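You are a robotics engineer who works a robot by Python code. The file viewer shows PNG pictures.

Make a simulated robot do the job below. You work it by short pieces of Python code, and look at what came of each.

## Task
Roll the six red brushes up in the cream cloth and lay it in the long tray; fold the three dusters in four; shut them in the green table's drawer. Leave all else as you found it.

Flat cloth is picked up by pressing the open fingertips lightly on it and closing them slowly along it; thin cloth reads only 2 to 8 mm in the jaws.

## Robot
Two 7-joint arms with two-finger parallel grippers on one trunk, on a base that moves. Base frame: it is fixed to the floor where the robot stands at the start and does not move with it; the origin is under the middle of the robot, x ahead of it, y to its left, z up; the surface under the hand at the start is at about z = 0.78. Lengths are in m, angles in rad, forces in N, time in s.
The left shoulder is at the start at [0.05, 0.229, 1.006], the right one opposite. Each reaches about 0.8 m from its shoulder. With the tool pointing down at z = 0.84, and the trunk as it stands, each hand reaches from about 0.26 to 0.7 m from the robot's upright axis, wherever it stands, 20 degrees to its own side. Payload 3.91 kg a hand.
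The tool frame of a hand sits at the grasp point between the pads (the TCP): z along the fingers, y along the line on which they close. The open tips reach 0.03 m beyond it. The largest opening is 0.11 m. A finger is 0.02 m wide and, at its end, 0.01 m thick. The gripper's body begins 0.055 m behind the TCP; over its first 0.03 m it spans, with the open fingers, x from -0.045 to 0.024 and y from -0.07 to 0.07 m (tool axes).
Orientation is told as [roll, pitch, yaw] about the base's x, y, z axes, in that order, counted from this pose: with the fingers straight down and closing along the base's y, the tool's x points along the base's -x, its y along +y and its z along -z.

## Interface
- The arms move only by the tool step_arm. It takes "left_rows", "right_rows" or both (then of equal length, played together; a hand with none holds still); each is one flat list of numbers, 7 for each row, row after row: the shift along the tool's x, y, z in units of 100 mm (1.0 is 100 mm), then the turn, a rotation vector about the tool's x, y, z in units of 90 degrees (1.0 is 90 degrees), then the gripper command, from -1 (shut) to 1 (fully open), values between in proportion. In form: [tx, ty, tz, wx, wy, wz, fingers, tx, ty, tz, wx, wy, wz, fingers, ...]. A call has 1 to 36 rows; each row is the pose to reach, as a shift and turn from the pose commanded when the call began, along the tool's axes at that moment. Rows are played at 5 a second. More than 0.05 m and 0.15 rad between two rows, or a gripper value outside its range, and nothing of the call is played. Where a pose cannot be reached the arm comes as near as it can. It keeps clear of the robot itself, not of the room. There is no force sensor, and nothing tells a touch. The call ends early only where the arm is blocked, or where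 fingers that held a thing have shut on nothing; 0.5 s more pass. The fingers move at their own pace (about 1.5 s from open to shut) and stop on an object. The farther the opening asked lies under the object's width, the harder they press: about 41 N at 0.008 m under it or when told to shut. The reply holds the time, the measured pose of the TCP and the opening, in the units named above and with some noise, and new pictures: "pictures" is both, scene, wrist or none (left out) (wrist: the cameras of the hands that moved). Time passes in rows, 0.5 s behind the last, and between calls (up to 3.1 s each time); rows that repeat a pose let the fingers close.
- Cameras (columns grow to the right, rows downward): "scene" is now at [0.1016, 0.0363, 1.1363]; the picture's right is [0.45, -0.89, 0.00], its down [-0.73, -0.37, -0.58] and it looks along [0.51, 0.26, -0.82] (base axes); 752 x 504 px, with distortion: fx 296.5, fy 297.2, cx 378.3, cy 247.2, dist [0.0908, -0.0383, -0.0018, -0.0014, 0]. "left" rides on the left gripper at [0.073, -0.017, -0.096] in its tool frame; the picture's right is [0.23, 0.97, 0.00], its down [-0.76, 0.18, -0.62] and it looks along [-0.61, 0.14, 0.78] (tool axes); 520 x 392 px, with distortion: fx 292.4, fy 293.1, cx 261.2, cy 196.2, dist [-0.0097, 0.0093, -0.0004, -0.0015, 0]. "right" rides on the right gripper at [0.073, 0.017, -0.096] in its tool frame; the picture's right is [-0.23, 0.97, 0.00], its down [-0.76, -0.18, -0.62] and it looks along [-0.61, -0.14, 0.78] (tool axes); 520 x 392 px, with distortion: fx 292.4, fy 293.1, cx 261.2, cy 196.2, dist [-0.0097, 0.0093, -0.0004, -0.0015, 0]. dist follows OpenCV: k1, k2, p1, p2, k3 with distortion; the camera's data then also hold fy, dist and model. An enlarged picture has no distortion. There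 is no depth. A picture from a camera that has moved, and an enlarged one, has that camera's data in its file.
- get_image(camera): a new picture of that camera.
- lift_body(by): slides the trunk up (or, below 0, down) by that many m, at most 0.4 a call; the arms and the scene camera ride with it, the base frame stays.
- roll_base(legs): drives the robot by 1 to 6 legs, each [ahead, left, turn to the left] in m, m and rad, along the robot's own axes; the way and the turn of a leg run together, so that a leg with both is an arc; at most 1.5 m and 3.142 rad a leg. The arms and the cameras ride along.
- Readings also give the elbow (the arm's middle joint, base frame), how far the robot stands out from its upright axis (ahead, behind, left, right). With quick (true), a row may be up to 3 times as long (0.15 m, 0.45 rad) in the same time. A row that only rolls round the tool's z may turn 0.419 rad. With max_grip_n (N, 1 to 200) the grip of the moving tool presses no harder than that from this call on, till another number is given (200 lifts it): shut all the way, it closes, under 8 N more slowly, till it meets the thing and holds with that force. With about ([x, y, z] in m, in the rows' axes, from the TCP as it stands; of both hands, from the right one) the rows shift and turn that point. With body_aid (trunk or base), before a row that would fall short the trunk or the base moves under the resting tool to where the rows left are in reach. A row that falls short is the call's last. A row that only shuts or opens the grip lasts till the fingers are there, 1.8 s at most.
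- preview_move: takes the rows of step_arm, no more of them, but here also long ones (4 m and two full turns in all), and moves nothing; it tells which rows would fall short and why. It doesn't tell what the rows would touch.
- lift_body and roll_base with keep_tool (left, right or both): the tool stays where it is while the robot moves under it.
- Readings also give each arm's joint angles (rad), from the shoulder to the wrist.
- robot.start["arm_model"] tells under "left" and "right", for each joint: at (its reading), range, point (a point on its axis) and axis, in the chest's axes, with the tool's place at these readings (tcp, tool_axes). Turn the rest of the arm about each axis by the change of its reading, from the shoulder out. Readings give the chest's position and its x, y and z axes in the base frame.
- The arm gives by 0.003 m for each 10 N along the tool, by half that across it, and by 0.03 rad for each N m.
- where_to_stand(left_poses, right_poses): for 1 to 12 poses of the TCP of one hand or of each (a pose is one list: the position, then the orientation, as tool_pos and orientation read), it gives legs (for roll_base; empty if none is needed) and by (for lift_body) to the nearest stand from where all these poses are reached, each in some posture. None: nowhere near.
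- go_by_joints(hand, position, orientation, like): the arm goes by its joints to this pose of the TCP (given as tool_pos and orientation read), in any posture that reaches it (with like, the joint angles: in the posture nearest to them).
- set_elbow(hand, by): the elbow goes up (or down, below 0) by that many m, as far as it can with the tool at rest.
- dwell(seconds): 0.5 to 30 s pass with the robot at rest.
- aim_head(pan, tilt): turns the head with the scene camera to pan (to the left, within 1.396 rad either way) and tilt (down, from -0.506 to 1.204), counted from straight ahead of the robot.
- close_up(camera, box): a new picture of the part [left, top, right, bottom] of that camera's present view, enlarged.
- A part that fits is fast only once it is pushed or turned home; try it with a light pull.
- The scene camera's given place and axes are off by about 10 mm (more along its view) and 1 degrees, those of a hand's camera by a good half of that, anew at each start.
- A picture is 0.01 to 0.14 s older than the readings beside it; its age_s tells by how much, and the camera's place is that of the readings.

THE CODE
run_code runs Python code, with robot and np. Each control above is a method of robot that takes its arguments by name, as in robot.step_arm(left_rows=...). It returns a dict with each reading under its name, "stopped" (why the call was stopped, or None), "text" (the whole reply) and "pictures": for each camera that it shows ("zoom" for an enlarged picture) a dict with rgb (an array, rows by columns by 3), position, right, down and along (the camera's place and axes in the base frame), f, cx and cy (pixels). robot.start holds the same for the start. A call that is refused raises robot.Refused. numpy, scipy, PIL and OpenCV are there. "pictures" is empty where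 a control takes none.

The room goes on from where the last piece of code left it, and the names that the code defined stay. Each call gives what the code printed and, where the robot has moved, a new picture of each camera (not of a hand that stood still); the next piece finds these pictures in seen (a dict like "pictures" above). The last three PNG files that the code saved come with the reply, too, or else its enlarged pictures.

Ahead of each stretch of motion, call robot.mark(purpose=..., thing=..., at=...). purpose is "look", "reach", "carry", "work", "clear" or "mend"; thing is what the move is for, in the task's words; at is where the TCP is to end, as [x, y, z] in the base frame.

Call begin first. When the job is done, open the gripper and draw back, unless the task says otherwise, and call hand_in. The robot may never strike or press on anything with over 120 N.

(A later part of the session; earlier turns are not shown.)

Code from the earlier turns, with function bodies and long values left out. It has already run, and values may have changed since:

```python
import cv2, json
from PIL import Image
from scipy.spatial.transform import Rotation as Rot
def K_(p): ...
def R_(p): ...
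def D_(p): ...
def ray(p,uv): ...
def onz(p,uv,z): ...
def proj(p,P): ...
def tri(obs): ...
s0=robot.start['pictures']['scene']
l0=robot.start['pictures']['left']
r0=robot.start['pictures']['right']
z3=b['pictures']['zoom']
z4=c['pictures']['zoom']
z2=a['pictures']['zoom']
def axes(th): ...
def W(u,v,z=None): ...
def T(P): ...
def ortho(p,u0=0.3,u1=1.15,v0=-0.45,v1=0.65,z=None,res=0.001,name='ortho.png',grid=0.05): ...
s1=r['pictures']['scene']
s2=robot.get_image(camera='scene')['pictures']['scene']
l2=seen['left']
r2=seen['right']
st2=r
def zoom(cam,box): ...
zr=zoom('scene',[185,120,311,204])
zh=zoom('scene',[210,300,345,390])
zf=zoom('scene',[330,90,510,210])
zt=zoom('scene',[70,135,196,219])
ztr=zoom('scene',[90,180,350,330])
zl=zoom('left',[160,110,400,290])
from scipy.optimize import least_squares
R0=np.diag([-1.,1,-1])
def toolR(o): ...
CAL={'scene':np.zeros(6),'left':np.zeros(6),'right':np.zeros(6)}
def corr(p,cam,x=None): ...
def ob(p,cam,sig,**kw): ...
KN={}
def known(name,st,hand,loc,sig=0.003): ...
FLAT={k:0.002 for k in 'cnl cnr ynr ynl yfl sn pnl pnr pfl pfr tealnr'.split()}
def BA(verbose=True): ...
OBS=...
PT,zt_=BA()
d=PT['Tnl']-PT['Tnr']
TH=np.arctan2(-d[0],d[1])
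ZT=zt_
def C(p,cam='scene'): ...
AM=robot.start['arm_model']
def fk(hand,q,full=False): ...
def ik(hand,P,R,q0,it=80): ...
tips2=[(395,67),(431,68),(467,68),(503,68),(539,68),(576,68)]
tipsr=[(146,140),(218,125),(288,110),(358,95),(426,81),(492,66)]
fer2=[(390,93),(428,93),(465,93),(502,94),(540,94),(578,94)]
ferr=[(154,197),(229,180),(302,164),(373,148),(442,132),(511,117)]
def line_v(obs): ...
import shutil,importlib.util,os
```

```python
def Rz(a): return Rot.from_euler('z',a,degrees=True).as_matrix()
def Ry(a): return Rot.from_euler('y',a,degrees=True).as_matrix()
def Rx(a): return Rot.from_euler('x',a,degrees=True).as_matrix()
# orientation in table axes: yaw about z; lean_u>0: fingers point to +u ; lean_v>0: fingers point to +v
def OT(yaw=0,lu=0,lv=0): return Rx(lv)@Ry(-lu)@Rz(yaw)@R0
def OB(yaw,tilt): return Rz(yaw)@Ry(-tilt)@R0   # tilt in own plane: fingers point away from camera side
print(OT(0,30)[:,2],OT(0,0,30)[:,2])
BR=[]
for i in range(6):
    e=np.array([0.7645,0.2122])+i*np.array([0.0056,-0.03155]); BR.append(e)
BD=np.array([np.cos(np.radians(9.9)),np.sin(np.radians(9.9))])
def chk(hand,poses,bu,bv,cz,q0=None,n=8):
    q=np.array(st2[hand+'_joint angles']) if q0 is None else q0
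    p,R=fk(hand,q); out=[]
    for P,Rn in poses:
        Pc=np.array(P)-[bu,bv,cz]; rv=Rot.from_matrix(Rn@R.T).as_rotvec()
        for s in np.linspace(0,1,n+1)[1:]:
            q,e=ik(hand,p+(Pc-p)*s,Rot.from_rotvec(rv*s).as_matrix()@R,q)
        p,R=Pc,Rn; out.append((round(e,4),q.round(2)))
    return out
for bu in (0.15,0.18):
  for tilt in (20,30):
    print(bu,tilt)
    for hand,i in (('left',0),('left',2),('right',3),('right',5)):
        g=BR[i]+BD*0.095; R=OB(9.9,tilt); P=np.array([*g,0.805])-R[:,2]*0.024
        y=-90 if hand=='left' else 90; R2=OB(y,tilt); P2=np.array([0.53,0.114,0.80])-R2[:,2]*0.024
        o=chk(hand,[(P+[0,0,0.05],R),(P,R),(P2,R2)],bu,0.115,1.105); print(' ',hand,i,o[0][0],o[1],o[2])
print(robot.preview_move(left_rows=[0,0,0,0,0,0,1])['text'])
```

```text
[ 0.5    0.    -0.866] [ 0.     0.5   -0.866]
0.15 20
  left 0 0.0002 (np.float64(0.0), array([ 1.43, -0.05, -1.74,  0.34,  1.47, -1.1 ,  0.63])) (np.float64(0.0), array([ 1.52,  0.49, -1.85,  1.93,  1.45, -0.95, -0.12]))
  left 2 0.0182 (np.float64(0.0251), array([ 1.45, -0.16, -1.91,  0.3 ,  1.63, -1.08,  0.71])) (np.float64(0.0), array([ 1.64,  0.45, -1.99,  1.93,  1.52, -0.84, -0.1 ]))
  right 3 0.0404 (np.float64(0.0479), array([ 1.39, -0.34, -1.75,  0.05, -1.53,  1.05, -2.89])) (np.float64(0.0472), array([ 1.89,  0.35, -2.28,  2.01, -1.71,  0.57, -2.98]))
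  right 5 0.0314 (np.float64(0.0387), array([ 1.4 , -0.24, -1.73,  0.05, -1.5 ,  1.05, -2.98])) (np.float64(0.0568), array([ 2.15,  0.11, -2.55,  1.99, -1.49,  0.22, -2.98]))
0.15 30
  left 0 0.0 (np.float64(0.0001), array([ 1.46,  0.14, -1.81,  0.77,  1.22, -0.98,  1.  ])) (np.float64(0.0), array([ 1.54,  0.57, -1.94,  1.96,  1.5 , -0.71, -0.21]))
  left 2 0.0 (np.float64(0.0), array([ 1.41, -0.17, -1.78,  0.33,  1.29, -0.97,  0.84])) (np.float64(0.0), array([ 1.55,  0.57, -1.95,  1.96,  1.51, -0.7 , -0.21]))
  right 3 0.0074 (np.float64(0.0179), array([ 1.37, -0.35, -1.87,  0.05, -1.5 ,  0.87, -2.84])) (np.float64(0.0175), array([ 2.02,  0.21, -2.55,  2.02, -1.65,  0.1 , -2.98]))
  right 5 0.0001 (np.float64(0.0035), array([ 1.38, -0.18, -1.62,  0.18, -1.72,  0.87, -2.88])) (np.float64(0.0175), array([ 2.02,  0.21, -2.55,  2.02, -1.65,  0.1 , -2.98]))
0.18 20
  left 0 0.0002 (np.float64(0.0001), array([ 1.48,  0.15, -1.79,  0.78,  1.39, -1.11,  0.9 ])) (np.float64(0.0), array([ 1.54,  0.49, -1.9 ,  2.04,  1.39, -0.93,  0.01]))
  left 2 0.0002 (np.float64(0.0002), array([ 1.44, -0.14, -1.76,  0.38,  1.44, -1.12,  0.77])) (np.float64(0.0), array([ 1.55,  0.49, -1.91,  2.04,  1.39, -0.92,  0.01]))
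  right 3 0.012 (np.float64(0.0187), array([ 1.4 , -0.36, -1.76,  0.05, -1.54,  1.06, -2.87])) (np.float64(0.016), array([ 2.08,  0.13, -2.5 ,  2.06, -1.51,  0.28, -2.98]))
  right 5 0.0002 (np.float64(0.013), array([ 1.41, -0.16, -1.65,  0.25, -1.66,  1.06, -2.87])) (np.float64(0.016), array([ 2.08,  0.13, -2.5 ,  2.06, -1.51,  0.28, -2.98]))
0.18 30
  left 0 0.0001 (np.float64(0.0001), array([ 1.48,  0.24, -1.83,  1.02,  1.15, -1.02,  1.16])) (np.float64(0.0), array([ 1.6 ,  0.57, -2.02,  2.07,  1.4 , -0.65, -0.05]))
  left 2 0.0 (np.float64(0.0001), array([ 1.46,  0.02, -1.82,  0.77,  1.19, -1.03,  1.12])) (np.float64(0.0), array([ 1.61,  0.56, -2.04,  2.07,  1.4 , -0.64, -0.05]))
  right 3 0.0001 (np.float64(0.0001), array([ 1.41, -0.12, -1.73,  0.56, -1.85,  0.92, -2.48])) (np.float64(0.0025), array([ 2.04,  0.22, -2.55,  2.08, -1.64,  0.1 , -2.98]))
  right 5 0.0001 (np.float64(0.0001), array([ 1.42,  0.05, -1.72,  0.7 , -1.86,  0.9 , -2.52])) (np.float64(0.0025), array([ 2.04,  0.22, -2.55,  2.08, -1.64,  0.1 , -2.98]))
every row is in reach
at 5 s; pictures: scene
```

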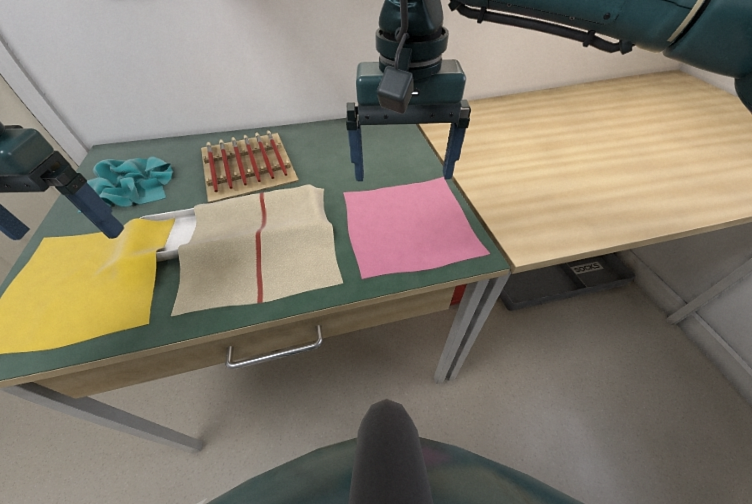

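```python
for bu,bv in ((0.15,-0.02),(0.16,0.0),(0.17,-0.03)):
  for tilt in (15,20,25):
    print(bu,bv,tilt)
    for hand,i in (('left',0),('left',5)):
        g=BR[i]+BD*0.095; R=OB(9.9,tilt); P=np.array([*g,0.805])-R[:,2]*0.024
        R2=OB(-90,tilt); P2=np.array([0.53,0.13,0.80])-R2[:,2]*0.024
        o=chk(hand,[(P+[0,0,0.05],R),(P,R),(P2,R2)],bu,bv,1.105); print(' ',hand,i,o[0][0],o[1],o[2])
```

```text
0.15 -0.02 15
  left 0 0.0002 (np.float64(0.0002), array([ 1.43,  0.13, -1.7 ,  0.23,  1.61, -1.15,  0.3 ])) (np.float64(0.0), array([ 1.51,  0.92, -1.84,  2.07,  1.49, -1.07, -0.43]))
  left 5 0.0364 (np.float64(0.0427), array([ 1.48, -0.06, -1.97,  0.35,  1.77, -1.1 ,  0.62])) (np.float64(0.0), array([ 1.73,  0.87, -2.1 ,  2.07,  1.57, -0.92, -0.43]))
0.15 -0.02 20
  left 0 0.0 (np.float64(0.0001), array([ 1.45,  0.3 , -1.74,  0.6 ,  1.5 , -1.06,  0.54])) (np.float64(0.0), array([ 1.49,  0.98, -1.83,  2.07,  1.54, -0.99, -0.52]))
  left 5 0.0251 (np.float64(0.0322), array([ 1.41, -0.21, -1.88,  0.06,  1.69, -1.08,  0.49])) (np.float64(0.2245), array([ 1.28,  0.02, -1.4 ,  0.05,  1.77, -1.69, -1.63]))
0.15 -0.02 25
  left 0 0.0001 (np.float64(0.0001), array([ 1.46,  0.39, -1.77,  0.79,  1.39, -0.98,  0.69])) (np.float64(0.0), array([ 1.47,  1.02, -1.84,  2.06,  1.61, -0.91, -0.61]))
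  left 5 0.0088 (np.float64(0.0164), array([ 1.45, -0.11, -1.97,  0.3 ,  1.64, -0.98,  0.68])) (np.float64(0.0), array([ 1.69,  0.97, -2.11,  2.06,  1.7 , -0.78, -0.63]))
0.16 0.0 15
  left 0 0.0 (np.float64(0.0001), array([ 1.46,  0.23, -1.74,  0.5 ,  1.56, -1.15,  0.48])) (np.float64(0.0), array([ 1.52,  0.87, -1.86,  2.1 ,  1.46, -1.06, -0.34]))
  left 5 0.0352 (np.float64(0.0417), array([ 1.41, -0.23, -1.84,  0.05,  1.69, -1.17,  0.5 ])) (np.float64(0.2318), array([ 1.29, -0.1 , -1.46,  0.05,  1.7 , -1.68, -1.49]))
0.16 0.0 20
  left 0 0.0002 (np.float64(0.0001), array([ 1.47,  0.33, -1.76,  0.73,  1.46, -1.06,  0.64])) (np.float64(0.0), array([ 1.51,  0.93, -1.86,  2.1 ,  1.5 , -0.97, -0.42]))
  left 5 0.0189 (np.float64(0.0258), array([ 1.45, -0.13, -1.91,  0.3 ,  1.64, -1.07,  0.67])) (np.float64(0.0), array([ 1.67,  0.88, -2.06,  2.1 ,  1.56, -0.86, -0.42]))
0.16 0.0 25
  left 0 0.0001 (np.float64(0.0001), array([ 1.47,  0.39, -1.78,  0.88,  1.35, -0.99,  0.78])) (np.float64(0.0), array([ 1.5 ,  0.98, -1.88,  2.1 ,  1.56, -0.88, -0.51]))
  left 5 0.0033 (np.float64(0.013), array([ 1.4 , -0.26, -1.91,  0.05,  1.62, -1.01,  0.57])) (np.float64(0.2307), array([ 1.25,  0.01, -1.31,  0.05,  1.77, -1.68, -1.66]))
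0.17 -0.03 15
  left 0 0.0 (np.float64(0.0001), array([ 1.47,  0.35, -1.75,  0.65,  1.55, -1.13,  0.51])) (np.float64(0.0), array([ 1.52,  0.99, -1.86,  2.15,  1.46, -1.06, -0.41]))
  left 5 0.0172 (np.float64(0.0234), array([ 1.45, -0.07, -1.87,  0.3 ,  1.67, -1.15,  0.59])) (np.float64(0.0), array([ 1.66,  0.95, -2.04,  2.15,  1.51, -0.97, -0.4 ]))
0.17 -0.03 20
  left 0 0.0001 (np.float64(0.0001), array([ 1.47,  0.43, -1.77,  0.83,  1.45, -1.05,  0.65])) (np.float64(0.0), array([ 1.5 ,  1.04, -1.87,  2.14,  1.51, -0.98, -0.5 ]))
  left 5 0.0009 (np.float64(0.0082), array([ 1.44, -0.08, -1.82,  0.3 ,  1.55, -1.08,  0.63])) (np.float64(0.0), array([ 1.61,  1.02, -1.99,  2.14,  1.54, -0.92, -0.5 ]))
0.17 -0.03 25
  left 0 0.0001 (np.float64(0.0001), array([ 1.48,  0.49, -1.79,  0.96,  1.34, -0.98,  0.78])) (np.float64(0.0), array([ 1.49,  1.09, -1.88,  2.13,  1.58, -0.9 , -0.6 ]))
  left 5 0.0001 (np.float64(0.0001), array([ 1.43, -0.03, -1.76,  0.44,  1.38, -1.03,  0.76])) (np.float64(0.0), array([ 1.54,  1.08, -1.93,  2.13,  1.6 , -0.87, -0.6 ]))
at 5 s; pictures: none, as the robot has not moved
```

```python
for n,p,uv in (('leg R',s2,(441,381)),('leg R s0',s0,(503,378)),('leg R s1',s1,(330,484)),('leg L',s2,(200,448)),('leg L s0',s0,(270,321))):
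    print(n,T(onz(C(p),uv,0.0)))
for p,uvs in ((s2,[(200,502),(280,468),(355,440),(388,400),(420,438),(500,466),(580,502)]),(s0,[(225,393),(300,376),(400,370),(520,380),(590,373)]),(s1,[(490,445),(510,500),(400,502)])):
    print([onz(C(p),uv,0.15)[:2].round(2).tolist() for uv in uvs])
s0c=dict(C(s0)); s0c['position']=s0c['position']+[0,0,0.0981]
print('ridge',tri([(s0c,(575,374)),(C(s2),(388,402))]))
```

```text
leg R [ 0.445  -0.3375  0.    ]
leg R s0 [ 0.4402 -0.3371  0.    ]
leg R s1 [ 0.4491 -0.3176  0.    ]
leg L [0.4497 0.5444 0.    ]
leg L s0 [0.4507 0.5512 0.    ]
[[0.17, 0.51], [0.24, 0.3], [0.3, 0.09], [0.41, -0.02], [0.3, -0.11], [0.23, -0.33], [0.16, -0.53]]
[[0.06, 0.54], [0.19, 0.37], [0.34, 0.09], [0.47, -0.24], [0.58, -0.42]]
[[0.2, -0.6], [0.1, -0.52], [0.3, -0.3]]
ridge (array([ 0.1584, -0.0006,  1.1328]), [0.0003380401868077834, 0.00033804018680782974])
at 5 s; pictures: none, as the robot has not moved
```

```python
from scipy.interpolate import PchipInterpolator
RT=Rot.from_euler('z',TH).as_matrix()   # table -> base
ST={'s':st2}
CMD={h:[RT.T@np.array(st2[h+'_tool_pos']),RT.T@R0,0.11] for h in('left','right')}
def meas(h,s=None):
    s=s or ST['s']; return RT.T@np.array(s[h+'_tool_pos']),RT.T@toolR(s[h+'_orientation'])
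def chest(s=None):
    s=s or ST['s']; return RT.T@np.array(s['chest position']),RT.T@np.array(s['chest axes']).T
def report(s=None):
    s=s or ST['s']
    if s['stopped']: print('STOPPED',s['stopped']); print(s['text'])
    for h in('left','right'):
        P,R=meas(h,s); print(h,'tcp',P,'tip',P+R[:,2]*0.03,'err mm',((P-CMD[h][0])*1e3).round(1),'deg',np.degrees(Rot.from_matrix(R@CMD[h][1].T).as_rotvec()).round(1),'w',s[h+'_grip_width'],'q',np.round(s[h+'_joint angles'],2))
    print('chest',chest(s)[0],'t',s['clock'])
def ride(s,keep=()):
    c0,A0=chest(); c1,A1=chest(s); D=A1@A0.T
    for h in CMD:
        if h not in keep: CMD[h][0]=c1+D@(CMD[h][0]-c0); CMD[h][1]=D@CMD[h][1]
    ST['s']=s
def leg_to(u,v,hd=0.0):
    c0,A0=chest(); h0=np.arctan2(A0[1,0],A0[0,0]); th=hd-h0
    d=(A0.T@(np.array([u,v,c0[2]])-c0))[:2]
    if abs(th)>1e-4:
        M=np.array([[np.sin(th),-(1-np.cos(th))],[1-np.cos(th),np.sin(th)]])/th; d=np.linalg.solve(M,d)
    return [float(d[0]),float(d[1]),float(th)]
def drive(u,v,hd=0.0,**kw):
    s=robot.roll_base(legs=[leg_to(u,v,hd)],**kw)
    k=kw.get('keep_tool'); ride(s,('left','right') if k=='both' else ((k,) if k else ())); report(); return s
def lift(by,**kw):
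    s=robot.lift_body(by=by,**kw); k=kw.get('keep_tool'); ride(s,('left','right') if k=='both' else ((k,) if k else ())); report(); return s
def mark(purpose,thing,at): robot.mark(purpose=purpose,thing=thing,at=[float(x) for x in RT@np.array(at)])
def path(h,wps,start=None,vmax=0.2,wmax=0.68):
    """wps: (P,R,g[,speed or ('t',sec)]); None keeps. returns list of (P,R,g) rows"""
    P,R,g=start or CMD[h]; Ps=[np.array(P)];Rs=[R];gs=[g];ts=[0.]
    for w in wps:
        Pn=Ps[-1] if w[0] is None else np.array(w[0],float); Rn=Rs[-1] if w[1] is None else w[1]; gn=gs[-1] if w[2] is None else w[2]
        sp=w[3] if len(w)>3 else vmax
        ang=np.linalg.norm(Rot.from_matrix(Rn@Rs[-1].T).as_rotvec())
        dt=sp[1] if isinstance(sp,tuple) else max(np.linalg.norm(Pn-Ps[-1])/sp,ang/wmax,0.2)
        Ps.append(Pn);Rs.append(Rn);gs.append(gn);ts.append(ts[-1]+dt)
    ts=np.array(ts)
    rv=[Rot.from_matrix(Rs[i+1]@Rs[i].T).as_rotvec() for i in range(len(Rs)-1)]
    fP=PchipInterpolator(ts,np.array(Ps))
    N=int(np.ceil(ts[-1]/0.2-1e-6))
    while True:
        out=[]
        for t in np.linspace(0,ts[-1],N+1)[1:]:
            i=min(np.searchsorted(ts,t-1e-9)-1,len(rv)-1); s=(t-ts[i])/(ts[i+1]-ts[i])
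            out.append((fP(t),Rot.from_rotvec(rv[i]*s).as_matrix()@Rs[i],gs[i]+(gs[i+1]-gs[i])*s))
        pr=[(Ps[0],Rs[0],g)]+out
        if all(np.linalg.norm(a[0]-b[0])<0.049 and np.linalg.norm(Rot.from_matrix(a[1]@b[1].T).as_rotvec())<0.148 for a,b in zip(pr,pr[1:])): return out
        N+=1
def enc(h,rows,start=None):
    P0,R0_,_=start or CMD[h]; o=[]
    for P,R,g in rows:
        o+=list(R0_.T@(P-P0)/0.1)+list(Rot.from_matrix(R0_.T@R).as_rotvec()/(np.pi/2))+[float(np.clip(g/0.055-1,-1,1))]
    return [float(x) for x in o]
def pad(d):
    d={h:list(r) for h,r in d.items() if r}; n=max(len(r) for r in d.values())
    return {h:r+[r[-1]]*(n-len(r)) for h,r in d.items()},n
def prev(left=None,right=None):
    d,n=pad(dict(left=left,right=right)); idx=np.unique(np.linspace(0,n-1,min(n,36)).round().astype(int))
    t=robot.preview_move(**{h+'_rows':enc(h,[r[i] for i in idx]) for h,r in d.items()})['text']; print(n,'rows:',t); return 'every row is in reach' in t
def run(left=None,right=None,quiet=False,**kw):
    d,n=pad(dict(left=left,right=right)); k=int(np.ceil(n/36)); cuts=np.linspace(0,n,k+1).round().astype(int)
    for a_,b_ in zip(cuts,cuts[1:]):
        s=robot.step_arm(**{h+'_rows':enc(h,r[a_:b_]) for h,r in d.items()},**kw); ST['s']=s
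        for h,r in d.items(): CMD[h]=list(r[b_-1])
        if s['stopped'] or 'short' in s['text']:
            print('!!',s['text']); 
            for h in d: CMD[h][0],CMD[h][1]=meas(h)
            raise RuntimeError('stopped')
    if not quiet: report()
    return s
def grip(h,g): return [(CMD[h][0],CMD[h][1],g)]
def tip(P,R,e=0.03): return np.array(P,float)-R[:,2]*e
def snap(cam='scene'): return C(robot.get_image(camera=cam)['pictures'][cam],cam)
def Z(cam,box): return C(zoom(cam,box),cam)
def px(p,P): return proj(p,np.atleast_2d(P)@RT.T)
def at(p,uv,z=None): return T(onz(p,uv,ZT if z is None else z))
print(leg_to(0.165,-0.01))
mark('reach','red brushes',[0.575,0.39,0.987])
s=drive(0.165,-0.01); print(s['text'])
```

```text
[0.16541553082141788, 0.008605891469245971, 0.22621555972916382]
left tcp [0.5708 0.3925 0.9877] tip [0.5706 0.3924 0.9577] err mm [ 0.2 -0.1  0.4] deg [-0.2  0.4 -0.2] w 0.1102 q [ 1.89  1.32 -1.71  1.82  1.7  -1.72  0.5 ]
right tcp [ 0.6436 -0.0427  1.0218] tip [ 0.6436 -0.0426  0.9918] err mm [-0.2  0.3  0.6] deg [ 0.3  0.1 -0.4] w 0.1102 q [ 1.8   0.3  -1.55  1.45 -1.36  1.68 -1.98]
chest [ 0.1623 -0.009   1.1047] t 6.7
clock: 6.7
left_tool_pos: [0.4682, 0.5105, 0.9877]
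left_orientation: [-0.003, 0.007, 0.229]
left_grip_width: 0.1102
left_joint angles: [1.887, 1.319, -1.707, 1.817, 1.695, -1.721, 0.497]
left_elbow: [0.1779, 0.571, 1.132]
right_tool_pos: [0.6368, 0.1027, 1.0218]
right_orientation: [0.005, 0.002, 0.225]
right_grip_width: 0.1102
right_joint angles: [1.798, 0.302, -1.546, 1.447, -1.363, 1.682, -1.977]
right_elbow: [0.5639, -0.1869, 1.1729]
trunk travel left (down, up): [-0.325, 0.178]
robot x, y, heading: [0.1575, 0.0273, 0.228]
stands out: [0.52, 0.3, 0.58, 0.36]
chest position: [0.1602, 0.0276, 1.1047]
chest axes: [[0.9732, 0.23, -0.0003], [-0.23, 0.9732, 0.0], [0.0003, 0.0001, 1.0]]
head pan, tilt: [-0.002, 0.852]
at 7 s; pictures: scene, right, left
```

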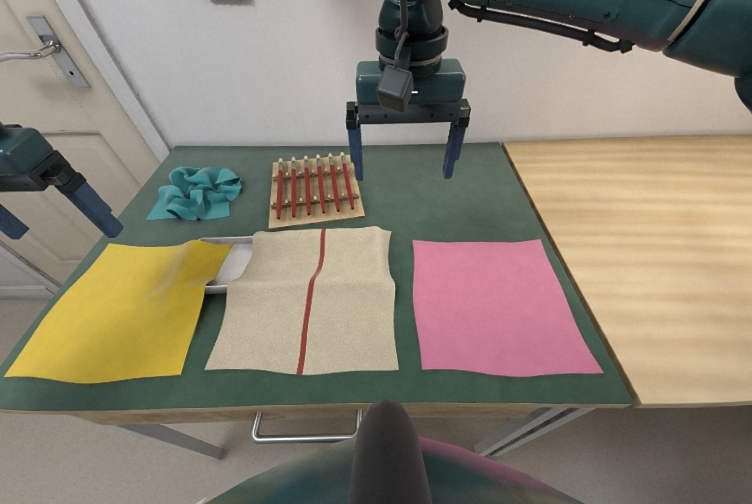

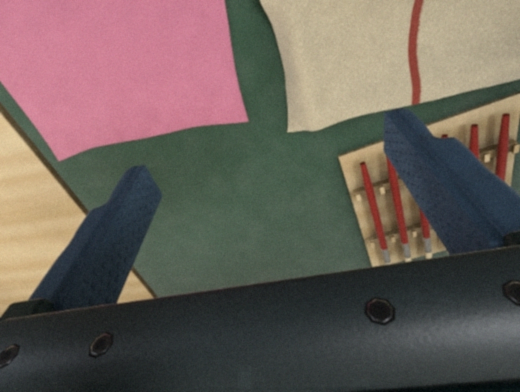

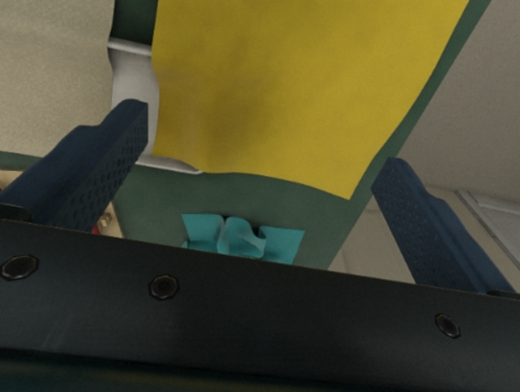

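```python
s3=seen['scene']; l3=seen['left']; r3=seen['right']; st3=ST['s']
za=zoom('scene',[255,145,381,229]); zb=zoom('right',[320,80,520,230]); zc=zoom('scene',[130,140,256,224])
for n,p,cam in (('s3',s3,'scene'),('l3',l3,'left'),('r3',r3,'right'),('za',za,'scene'),('zb',zb,'right'),('zc',zc,'scene')):
    o={k:tuple(proj(C(p,cam),P)[0].round().astype(int).tolist()) for k,P in PT.items()}
    h,w=p['rgb'].shape[:2]
    print(n,{k:v for k,v in o.items() if 0<v[0]<w and 0<v[1]<h})
```

```text
s3 {'Tfl': (176, 146), 'Tnr': (633, 404), 'b1': (279, 218), 'b2': (294, 216), 'b3': (309, 214), 'b4': (324, 212), 'b5': (338, 210), 'b6': (353, 208), 'cfr': (392, 231), 'cnl': (204, 370), 'cnr': (399, 370), 'f1': (452, 280), 'f2': (588, 303), 'f3': (122, 318), 'f4': (201, 335), 'hb1': (260, 407), 'hb2': (360, 405), 'pfl': (413, 240), 'pfr': (541, 239), 'pnl': (422, 369), 'pnr': (604, 373), 'rfl': (273, 163), 'rfr': (351, 154), 'rnr': (365, 215), 'sn': (300, 375), 'tealnr': (230, 216), 'yfl': (108, 243), 'yfr': (233, 244), 'ynl': (4, 377), 'ynr': (181, 375)}
l3 {'Tfl': (289, 336), 'b1': (82, 191), 'b2': (54, 189), 'b3': (28, 189), 'rfl': (144, 295), 'rfr': (21, 290), 'tealnr': (183, 213), 'yfl': (352, 200), 'yfr': (151, 154)}
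r3 {'b1': (503, 116), 'b2': (472, 127), 'b3': (443, 137), 'b4': (414, 147), 'b5': (388, 155), 'b6': (362, 165), 'cfr': (287, 134), 'pfl': (248, 121), 'pfr': (57, 160), 'rfl': (502, 236), 'rfr': (372, 268), 'rnr': (338, 159)}
za {'b1': (138, 437), 'b2': (228, 424), 'b3': (318, 411), 'b4': (407, 400), 'b5': (494, 390), 'b6': (581, 376), 'rfl': (110, 109), 'rfr': (572, 56), 'rnr': (654, 418)}
zb {'b1': (476, 95), 'b2': (396, 122), 'b3': (318, 150), 'b4': (245, 174), 'b5': (176, 195), 'b6': (108, 220), 'rnr': (46, 205)}
zc {'Tfl': (276, 42), 'tealnr': (576, 454)}
at 7 s; pictures: 021_zoom.png, 022_zoom.png, 023_zoom.png
```

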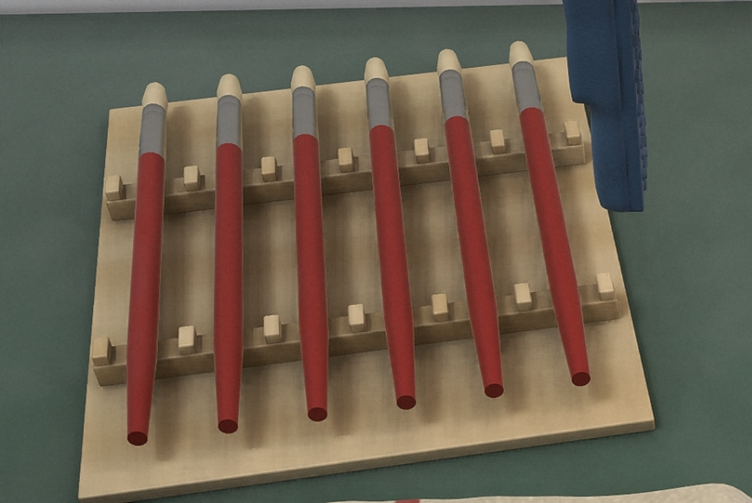

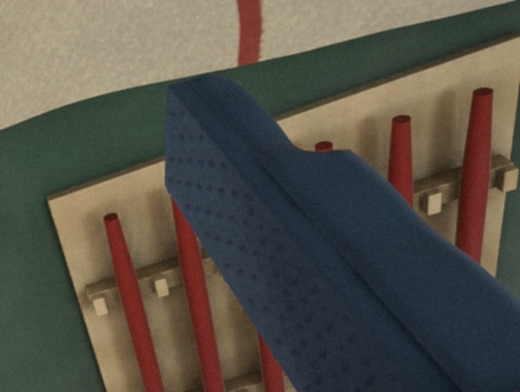

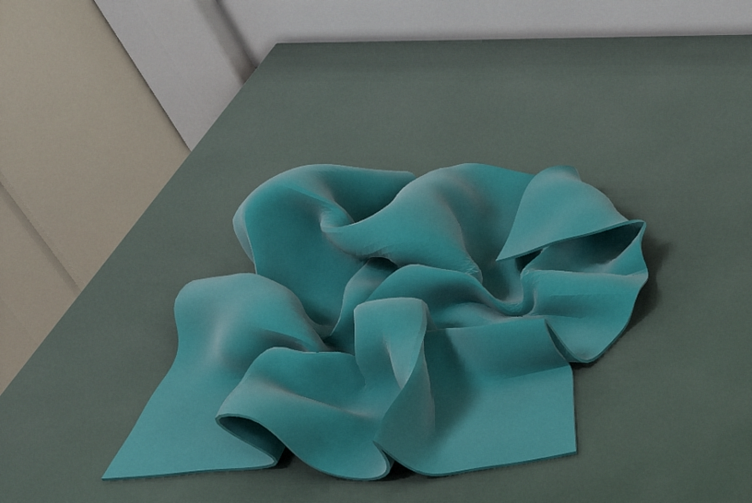

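```python
ob(za,'scene',2,b1=(137,438),b2=(228,426),b3=(317,414),b4=(406,402),b5=(494,390),b6=(581,379),rfl=(109,109),rnr=(654,419),rnl=(79,498),
   e1=(152,154),e2=(228,145),e3=(305,136),e4=(381,127),e5=(457,118),e6=(531,109))
ob(zr,'scene',2.5,rnl=(138,488),**{'e%d'%(i+1):ferr[i] for i in range(6)})
ob(z2,'scene',1.5,**{'e%d'%(i+1):fer2[i] for i in range(6)})
ob(zb,'right',2,b1=(483,91),b2=(401,119),b3=(324,145),b6=(111,217),rnr=(48,199))
ob(zc,'scene',2,Tfl=(276,43),tealnr=(577,452),tealnl=(102,478)); ob(zt,'scene',2.5,tealnl=(60,465)); ob(zl,'left',2,tealnl=(510,324))
ob(s3,'scene',1,cnl=(205,369),cnr=(398,369),pfl=(413,240),pfr=(541,239),pnl=(421,369),pnr=(603,373),ynl=(4,376),ynr=(181,374),yfl=(108,243),Tnr=(633,403))
ob(l3,'left',1,tealnr=(181,214),tealnl=(305,230),yfl=(349,199))
ob(r3,'right',1,cfr=(287,132),pfl=(248,121),pfr=(59,160))
FLAT['tealnl']=0.002
PT,zt_=BA()
for n,P in PT.items(): print(n,T(P),end='; ')
BE=np.array([T(PT['b%d'%i]) for i in range(1,7)]); BF=np.array([T(PT['e%d'%i]) for i in range(1,7)])
print(np.degrees(np.arctan2((BF-BE)[:,1],(BF-BE)[:,0])))
```

```text
cost 18.36497474843084 309 table z 0.7803586935922042
{'scene': array([ 0.005 ,  0.0062, -0.0192, -0.0011, -0.0109,  0.0077]), 'left': array([ 0.0016, -0.0029,  0.0059, -0.003 ,  0.0066,  0.0082]), 'right': array([ 0.0015,  0.0083,  0.003 ,  0.0029, -0.0009,  0.0024])}
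Tfl [1.0872 0.5713 0.7804]; Tnl [0.4068 0.5704 0.7804]; Tnr [ 0.4074 -0.3472  0.7803]; b1 [0.7623 0.2118 0.803 ]; b2 [0.7681 0.1804 0.8029]; b3 [0.7737 0.1491 0.8027]; b4 [0.7805 0.1177 0.8016]; b5 [0.7857 0.0861 0.802 ]; b6 [0.7907 0.0546 0.8026]; cfr [ 0.737  -0.0303  0.7837]; cnl [0.4575 0.2598 0.7824]; cnr [ 0.4502 -0.0308  0.7822]; e1 [0.931  0.2409 0.8063]; e2 [0.9351 0.2092 0.8071]; e3 [0.9404 0.1778 0.8072]; e4 [0.9483 0.1471 0.8057]; e5 [0.9532 0.1154 0.8063]; e6 [0.9582 0.084  0.8066]; f1 [ 0.4672 -0.0792  0.9911]; f2 [ 0.4395 -0.1995  0.9911]; f3 [0.5038 0.3547 0.8583]; f4 [0.4761 0.2381 0.8584]; hb1 [0.4253 0.1968 0.6919]; hb2 [0.4253 0.0328 0.6917]; pfl [ 0.7127 -0.0739  0.7822]; pfr [ 0.7084 -0.3334  0.7823]; pnl [ 0.4507 -0.0659  0.7824]; pnr [ 0.4466 -0.3264  0.7827]; rfl [0.9949 0.2785 0.7864]; rfr [1.0306 0.0721 0.7865]; rnl [0.7488 0.2345 0.7866]; rnr [0.7849 0.0284 0.7865]; sn [0.4455 0.117  0.7824]; tealnl [0.7825 0.5055 0.7824]; tealnr [0.7922 0.331  0.7823]; yfl [0.7145 0.544  0.7827]; yfr [0.703  0.293  0.7898]; ynl [0.4523 0.5516 0.7823]; ynr [0.4516 0.2919 0.7821]; [9.7676 9.7867 9.7657 9.9113 9.9291 9.975 ]
at 7 s; pictures: none, as the robot has not moved
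```

```python
ZT=0.7804
BD=np.array([np.cos(np.radians(9.85)),np.sin(np.radians(9.85)),0])
GP=[np.array([BE[i,0],BE[i,1],0.802])+BD*0.088 for i in range(6)]
TILT=26; RB=OB(9.85,TILT)
Pg=tip(GP[0],RB,0.024)
L=path('left',[(Pg+[-0.012,0,0.045],RB,0.023)])
Rr=path('right',[([0.56,-0.27,1.0],None,0.11)])
prev(L,Rr)
for i in (0,3,5): prev(path('left',[(tip(GP[i],RB,0.024)+[-0.012,0,0.045],RB,0.023),(tip(GP[i],RB,0.024),RB,0.023)]))
```

```text
9 rows: every row is in reach
12 rows: every row is in reach
15 rows: every row is in reach
17 rows: every row is in reach
at 7 s; pictures: scene
```

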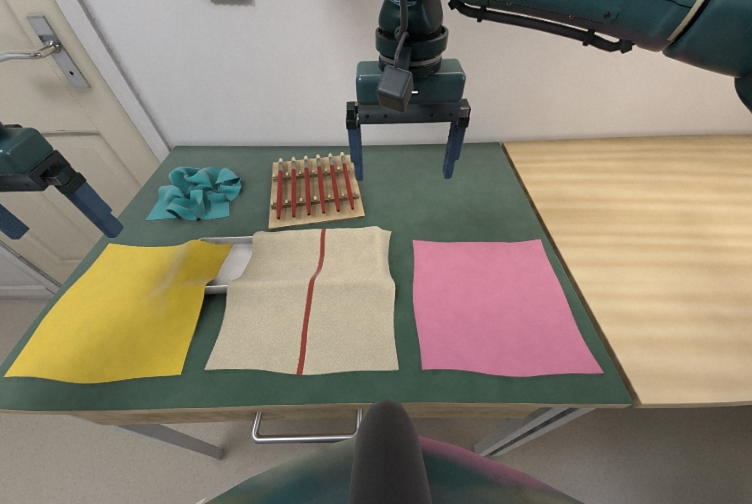

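```python
mark('reach','red brush',Pg)
run(L,Rr)
def overlay(p,pts,name='ov.png',scale=1):
    im=np.ascontiguousarray(p['rgb']).copy()
    if scale!=1: im=cv2.resize(im,None,fx=scale,fy=scale,interpolation=cv2.INTER_CUBIC)
    for u,v in px(p,np.array(pts)):
        cv2.drawMarker(im,(int(round((u+.5)*scale-.5)),int(round((v+.5)*scale-.5))),(0,255,0),cv2.MARKER_CROSS,9,1)
    Image.fromarray(im).save(name)
def tips(h,s=None):
    P,R=meas(h,s); w=(s or ST['s'])[h+'_grip_width']
    return [P+R@np.array([x,sg*(w/2+d),0.03]) for x in(-0.01,0.01) for sg in(-1,1) for d in(0,0.01)]
pl=snap('left'); overlay(pl,tips('left')+list(BE)+GP+list(BF),'ovl.png',2)
pz=Z('scene',[235,110,385,230]); overlay(pz,tips('left')+list(BE)+GP,'ovs.png')
```

```text
left tcp [0.8256 0.2233 0.8684] tip [0.8384 0.2255 0.8413] err mm [-1.  -1.8 -0.2] deg [ 0.   0.5 -0.4] w 0.0231 q [ 1.55  0.52 -1.77  1.12  1.3  -1.07  0.88]
right tcp [ 0.5588 -0.2688  0.9998] tip [ 0.5588 -0.2687  0.9698] err mm [-1.2  1.2 -0.2] deg [ 0.2 -0.  -0.3] w 0.1102 q [ 1.79  1.09 -1.55  2.03 -1.38  1.72 -2.18]
chest [ 0.163  -0.0088  1.1055] t 9.0
at 9 s; pictures: scene, right, left, ovl.png, ovs.png
```

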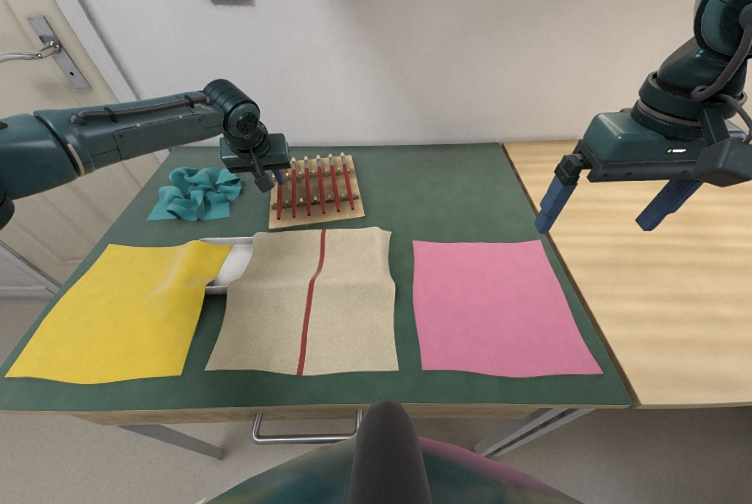

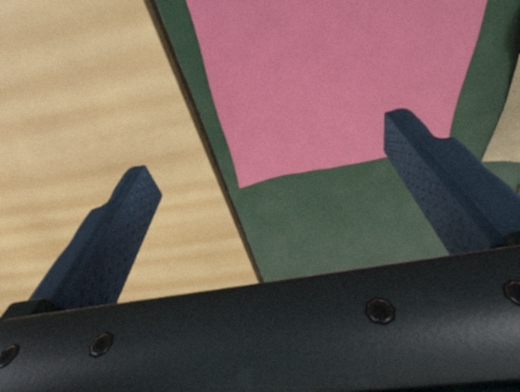

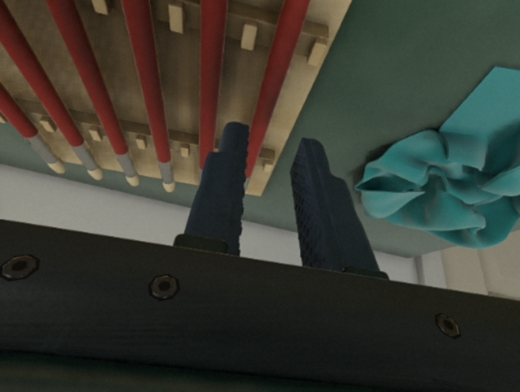

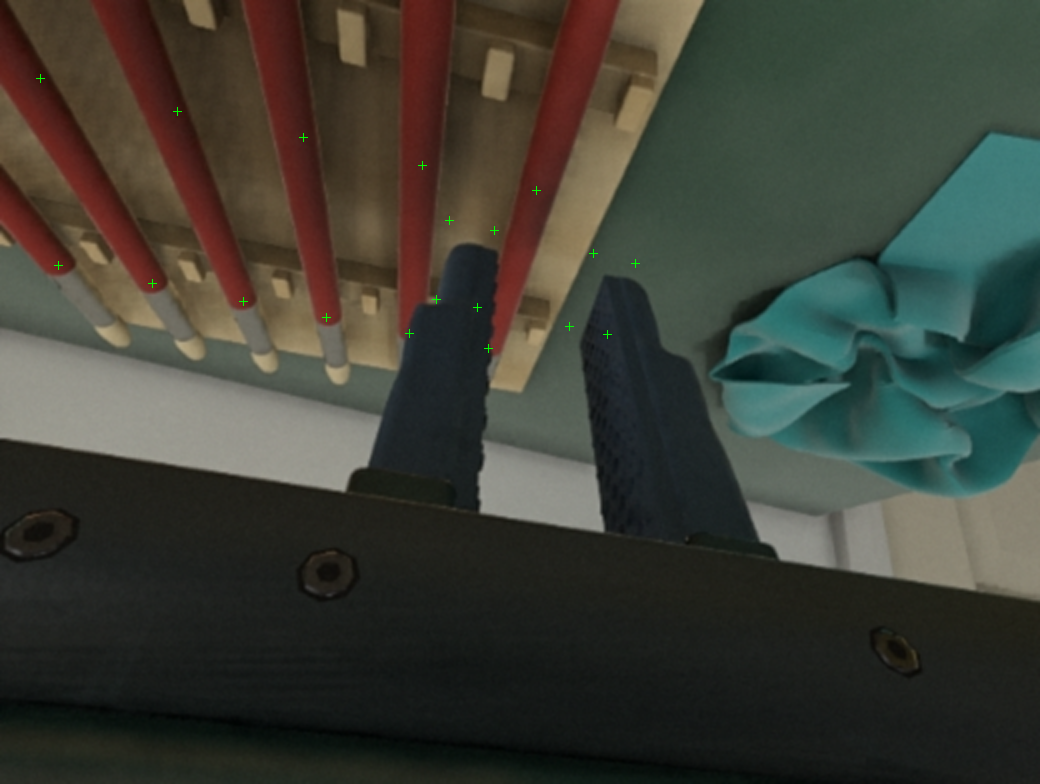

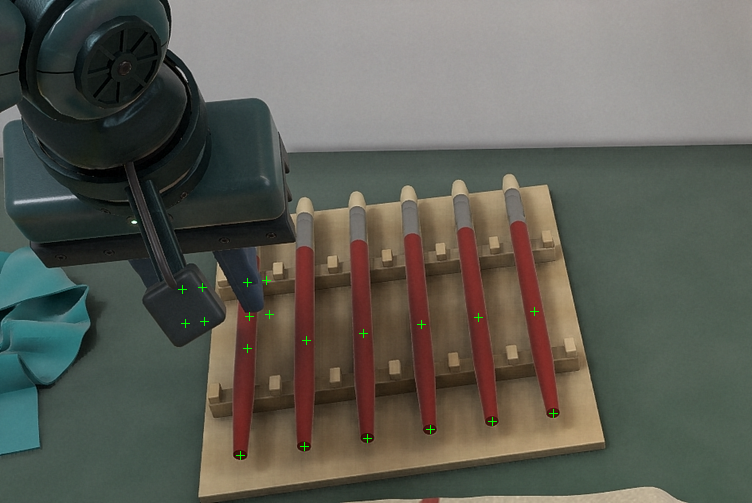

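```python
run(path('left',[(Pg,RB,0.023,0.1)])+[(Pg,RB,0.023)]+[(Pg,RB,0.0)],max_grip_n=12)
pl=snap('left'); overlay(pl,tips('left')+GP,'ovl.png',2)
```

```text
left tcp [0.8375 0.2236 0.8232] tip [0.8502 0.2257 0.7961] err mm [-1.1 -1.5 -0.4] deg [-0.1  0.5 -0.3] w 0.0105 q [ 1.46  0.45 -1.76  0.98  1.28 -0.99  0.84]
right tcp [ 0.5588 -0.2687  1.    ] tip [ 0.5588 -0.2686  0.97  ] err mm [-1.2  1.3  0. ] deg [ 0.2 -0.  -0.3] w 0.1102 q [ 1.79  1.09 -1.55  2.03 -1.38  1.72 -2.18]
chest [ 0.1629 -0.0089  1.1057] t 11.5
at 12 s; pictures: scene, left, ovl.png
```

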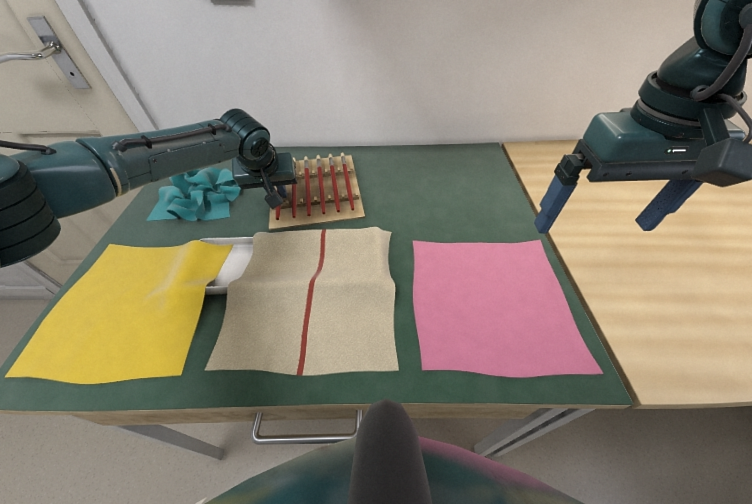

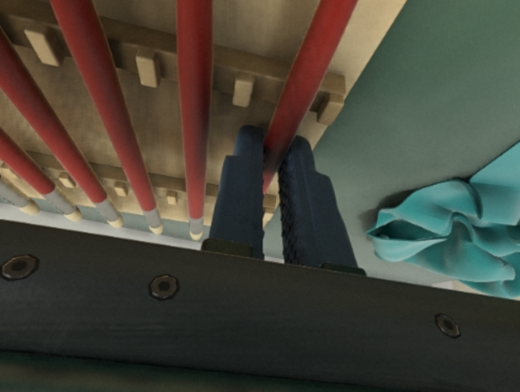

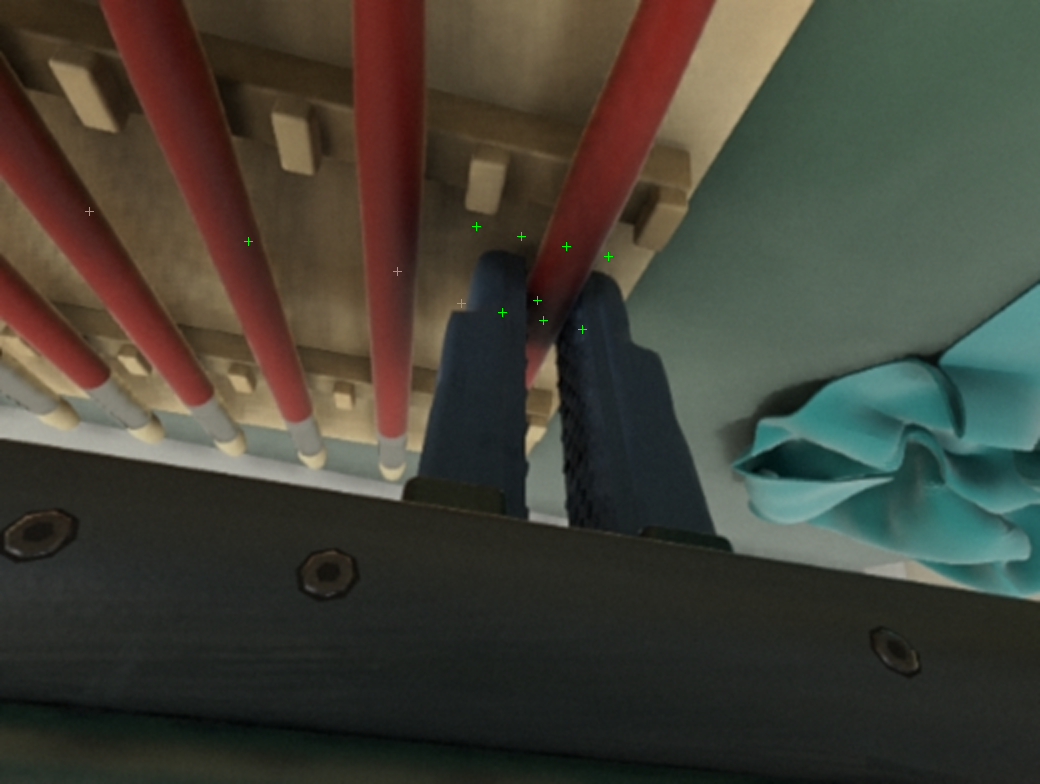

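```python
def stripe(p,us,z):
    out=[]
    vs=np.arange(0.07,0.17,0.0003)
    for u in us:
        uv=px(p,np.stack([np.full_like(vs,u),vs,np.full_like(vs,z)],1)).astype(np.float32)
        c=cv2.remap(np.ascontiguousarray(p['rgb']),uv[None,:,0].copy(),uv[None,:,1].copy(),cv2.INTER_LINEAR)[0].astype(float)
        w=np.clip((c[:,0]-c[:,1])/(c.sum(1)+1)-0.10,0,None)
        out.append((w*vs).sum()/w.sum() if w.sum()>0.3 else np.nan)
    return np.array(out)
us=np.arange(0.455,0.60,0.01); zs=np.arange(0.778,0.812,0.001)
A=np.array([stripe(C(l2,'left'),us,z) for z in zs]); B=np.array([stripe(C(s3),us,z) for z in zs])
for j,u in enumerate(us):
    d=np.abs(A[:,j]-B[:,j])
    if np.isfinite(d).any(): i=np.nanargmin(d); print(round(u,3),round(zs[i],3),round(A[i,j],4),round(d[i],4))
```

```text
0.455 0.785 0.1177 0.0
0.465 0.785 0.1182 0.0004
0.475 0.784 0.1182 0.0001
0.485 0.784 0.1189 0.0
0.495 0.785 0.1199 0.0004
0.505 0.785 0.1206 0.0001
0.515 0.785 0.1214 0.0004
0.525 0.784 0.1216 0.0002
0.535 0.784 0.122 0.0
0.545 0.785 0.1222 0.0002
0.555 0.787 0.1215 0.0001
at 12 s; pictures: none, as the robot has not moved
```

```python
RP=OB(-90,TILT)
def carry_rows(i,u,zax,v=0.141):
    Pg=tip(GP[i],RB,0.024); Pp=tip([u,v,zax],RP,0.024)
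    Rm=OB(-80,TILT)
    return path('left',[(Pg+[-0.006,0,0.035],RB,0.0,0.15),(Pp+[0.02,0.003,0.05],OB(-86,TILT),0.0,0.2),(Pp+[0,0,0.012],RP,0.0,0.12),(Pp,RP,0.0,0.05)]),Pp
L,Pp=carry_rows(0,0.547,0.7945)
if prev(L):
    mark('carry','red brush',Pp); run(L)
    pz=Z('scene',[190,230,400,390]); pl=snap('left')
```

```text
17 rows: every row is in reach
left tcp [0.5455 0.1509 0.8176] tip [0.5453 0.1376 0.7907] err mm [-1.5 -0.6  1.5] deg [-0.3  0.4 -0.2] w 0.0105 q [ 1.42  1.02 -1.79  2.03  1.63 -0.92 -0.66]
right tcp [ 0.5588 -0.269   0.9998] tip [ 0.5588 -0.2688  0.9698] err mm [-1.2  1.  -0.2] deg [ 0.3 -0.  -0.3] w 0.1102 q [ 1.79  1.09 -1.55  2.03 -1.38  1.72 -2.18]
chest [ 0.1628 -0.009   1.1045] t 15.4
at 15 s; pictures: scene, left, 038_zoom.png
```

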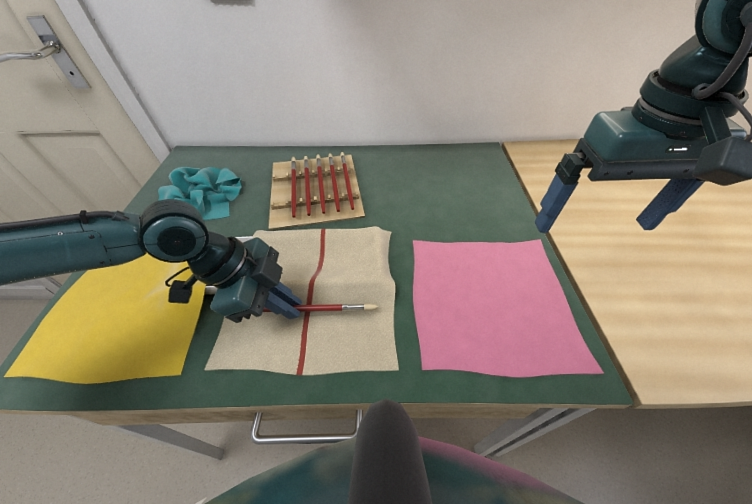

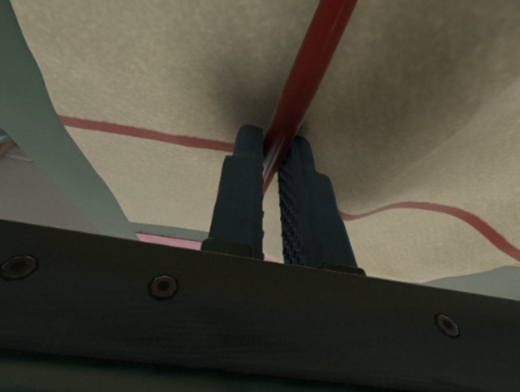

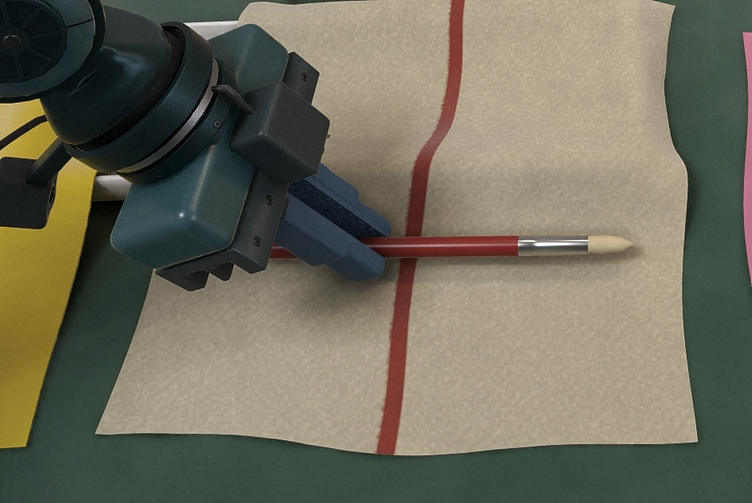

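```python
print(at(pz,(634,245),0.795),at(pz,(519,245),0.795))
def to_next(i,rel=0.018):
    Pp=CMD['left'][0].copy(); Rp=CMD['left'][1]
    Pg=tip(GP[i],RB,0.024)
    a=[(Pp,Rp,rel)]
    b=path('left',[(Pp+[0,0.004,0.03],Rp,rel,0.12),(Pg+[-0.03,0,0.05],OB(6,TILT),0.023,0.2),(Pg+[-0.004,0,0.022],RB,0.023,0.15),(Pg,RB,0.023,0.07)],start=a[-1])
    return a,b,Pg
a_,b_,Pg=to_next(1)
mark('clear','red brush',CMD['left'][0]); run(a_,quiet=True)
mark('reach','red brush',Pg); run(b_)
pz=Z('scene',[190,230,400,390])
```

```text
[ 0.5488 -0.0012  0.795 ] [0.5497 0.0604 0.795 ]
left tcp [0.8431 0.192  0.8232] tip [0.8559 0.1941 0.7961] err mm [-1.3 -1.7 -0.4] deg [-0.3  0.3 -0.1] w 0.0214 q [ 1.44  0.37 -1.71  0.93  1.24 -1.02  0.86]
right tcp [ 0.5587 -0.269   0.9998] tip [ 0.5587 -0.2689  0.9698] err mm [-1.3  1.  -0.2] deg [ 0.2 -0.  -0.3] w 0.1102 q [ 1.79  1.09 -1.55  2.03 -1.38  1.72 -2.18]
chest [ 0.1627 -0.0089  1.1051] t 19.8
at 20 s; pictures: scene, left, 043_zoom.png
```

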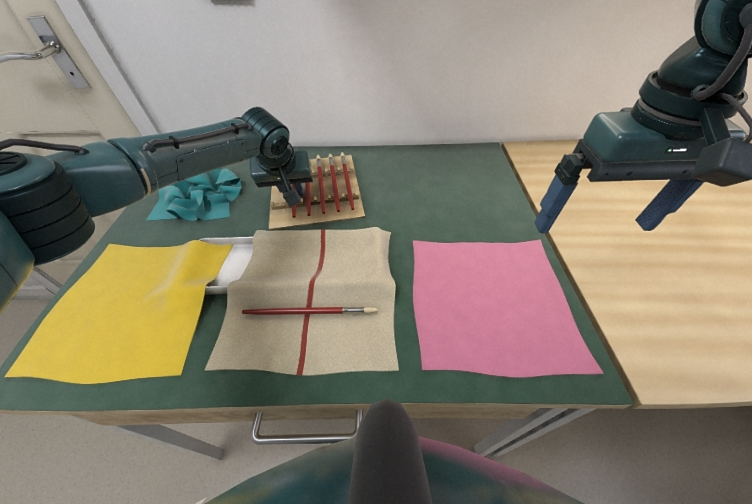

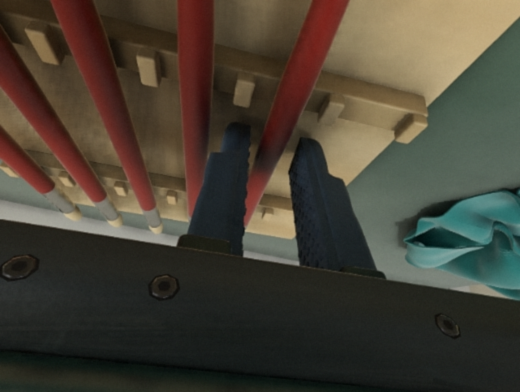

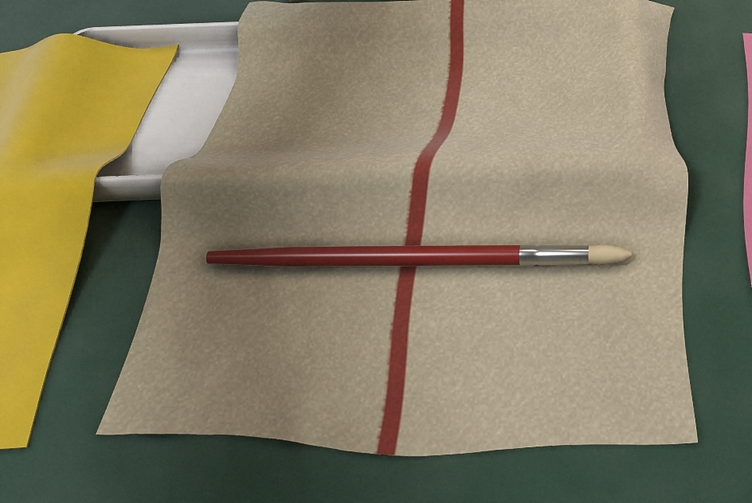

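```python
e0,e1=at(pz,(207,257),0.788),at(pz,(634,256),0.788); print(e0,e1)
u1=(e0[0]+e1[0])/2
run(grip('left',0.0),quiet=True); print(ST['s']['left_grip_width'])
L,Pp=carry_rows(1,u1-0.0115,0.802,0.144)
mark('carry','red brush',Pp); run(L)
pz=Z('scene',[230,260,400,360])
```

```text
[0.5494 0.2309 0.788 ] [ 0.5465 -0.0011  0.788 ]
0.0109
left tcp [0.5352 0.1538 0.8257] tip [0.535  0.1406 0.7988] err mm [-1.2 -0.7  2.1] deg [-0.1  0.4 -0.1] w 0.0105 q [ 1.39  1.06 -1.73  2.09  1.61 -0.96 -0.63]
right tcp [ 0.5588 -0.269   0.9998] tip [ 0.5588 -0.2689  0.9698] err mm [-1.2  1.  -0.2] deg [ 0.2 -0.  -0.3] w 0.1102 q [ 1.8   1.08 -1.54  2.02 -1.37  1.73 -2.18]
chest [ 0.1629 -0.0089  1.1013] t 24.6
at 25 s; pictures: scene, left, 047_zoom.png
```

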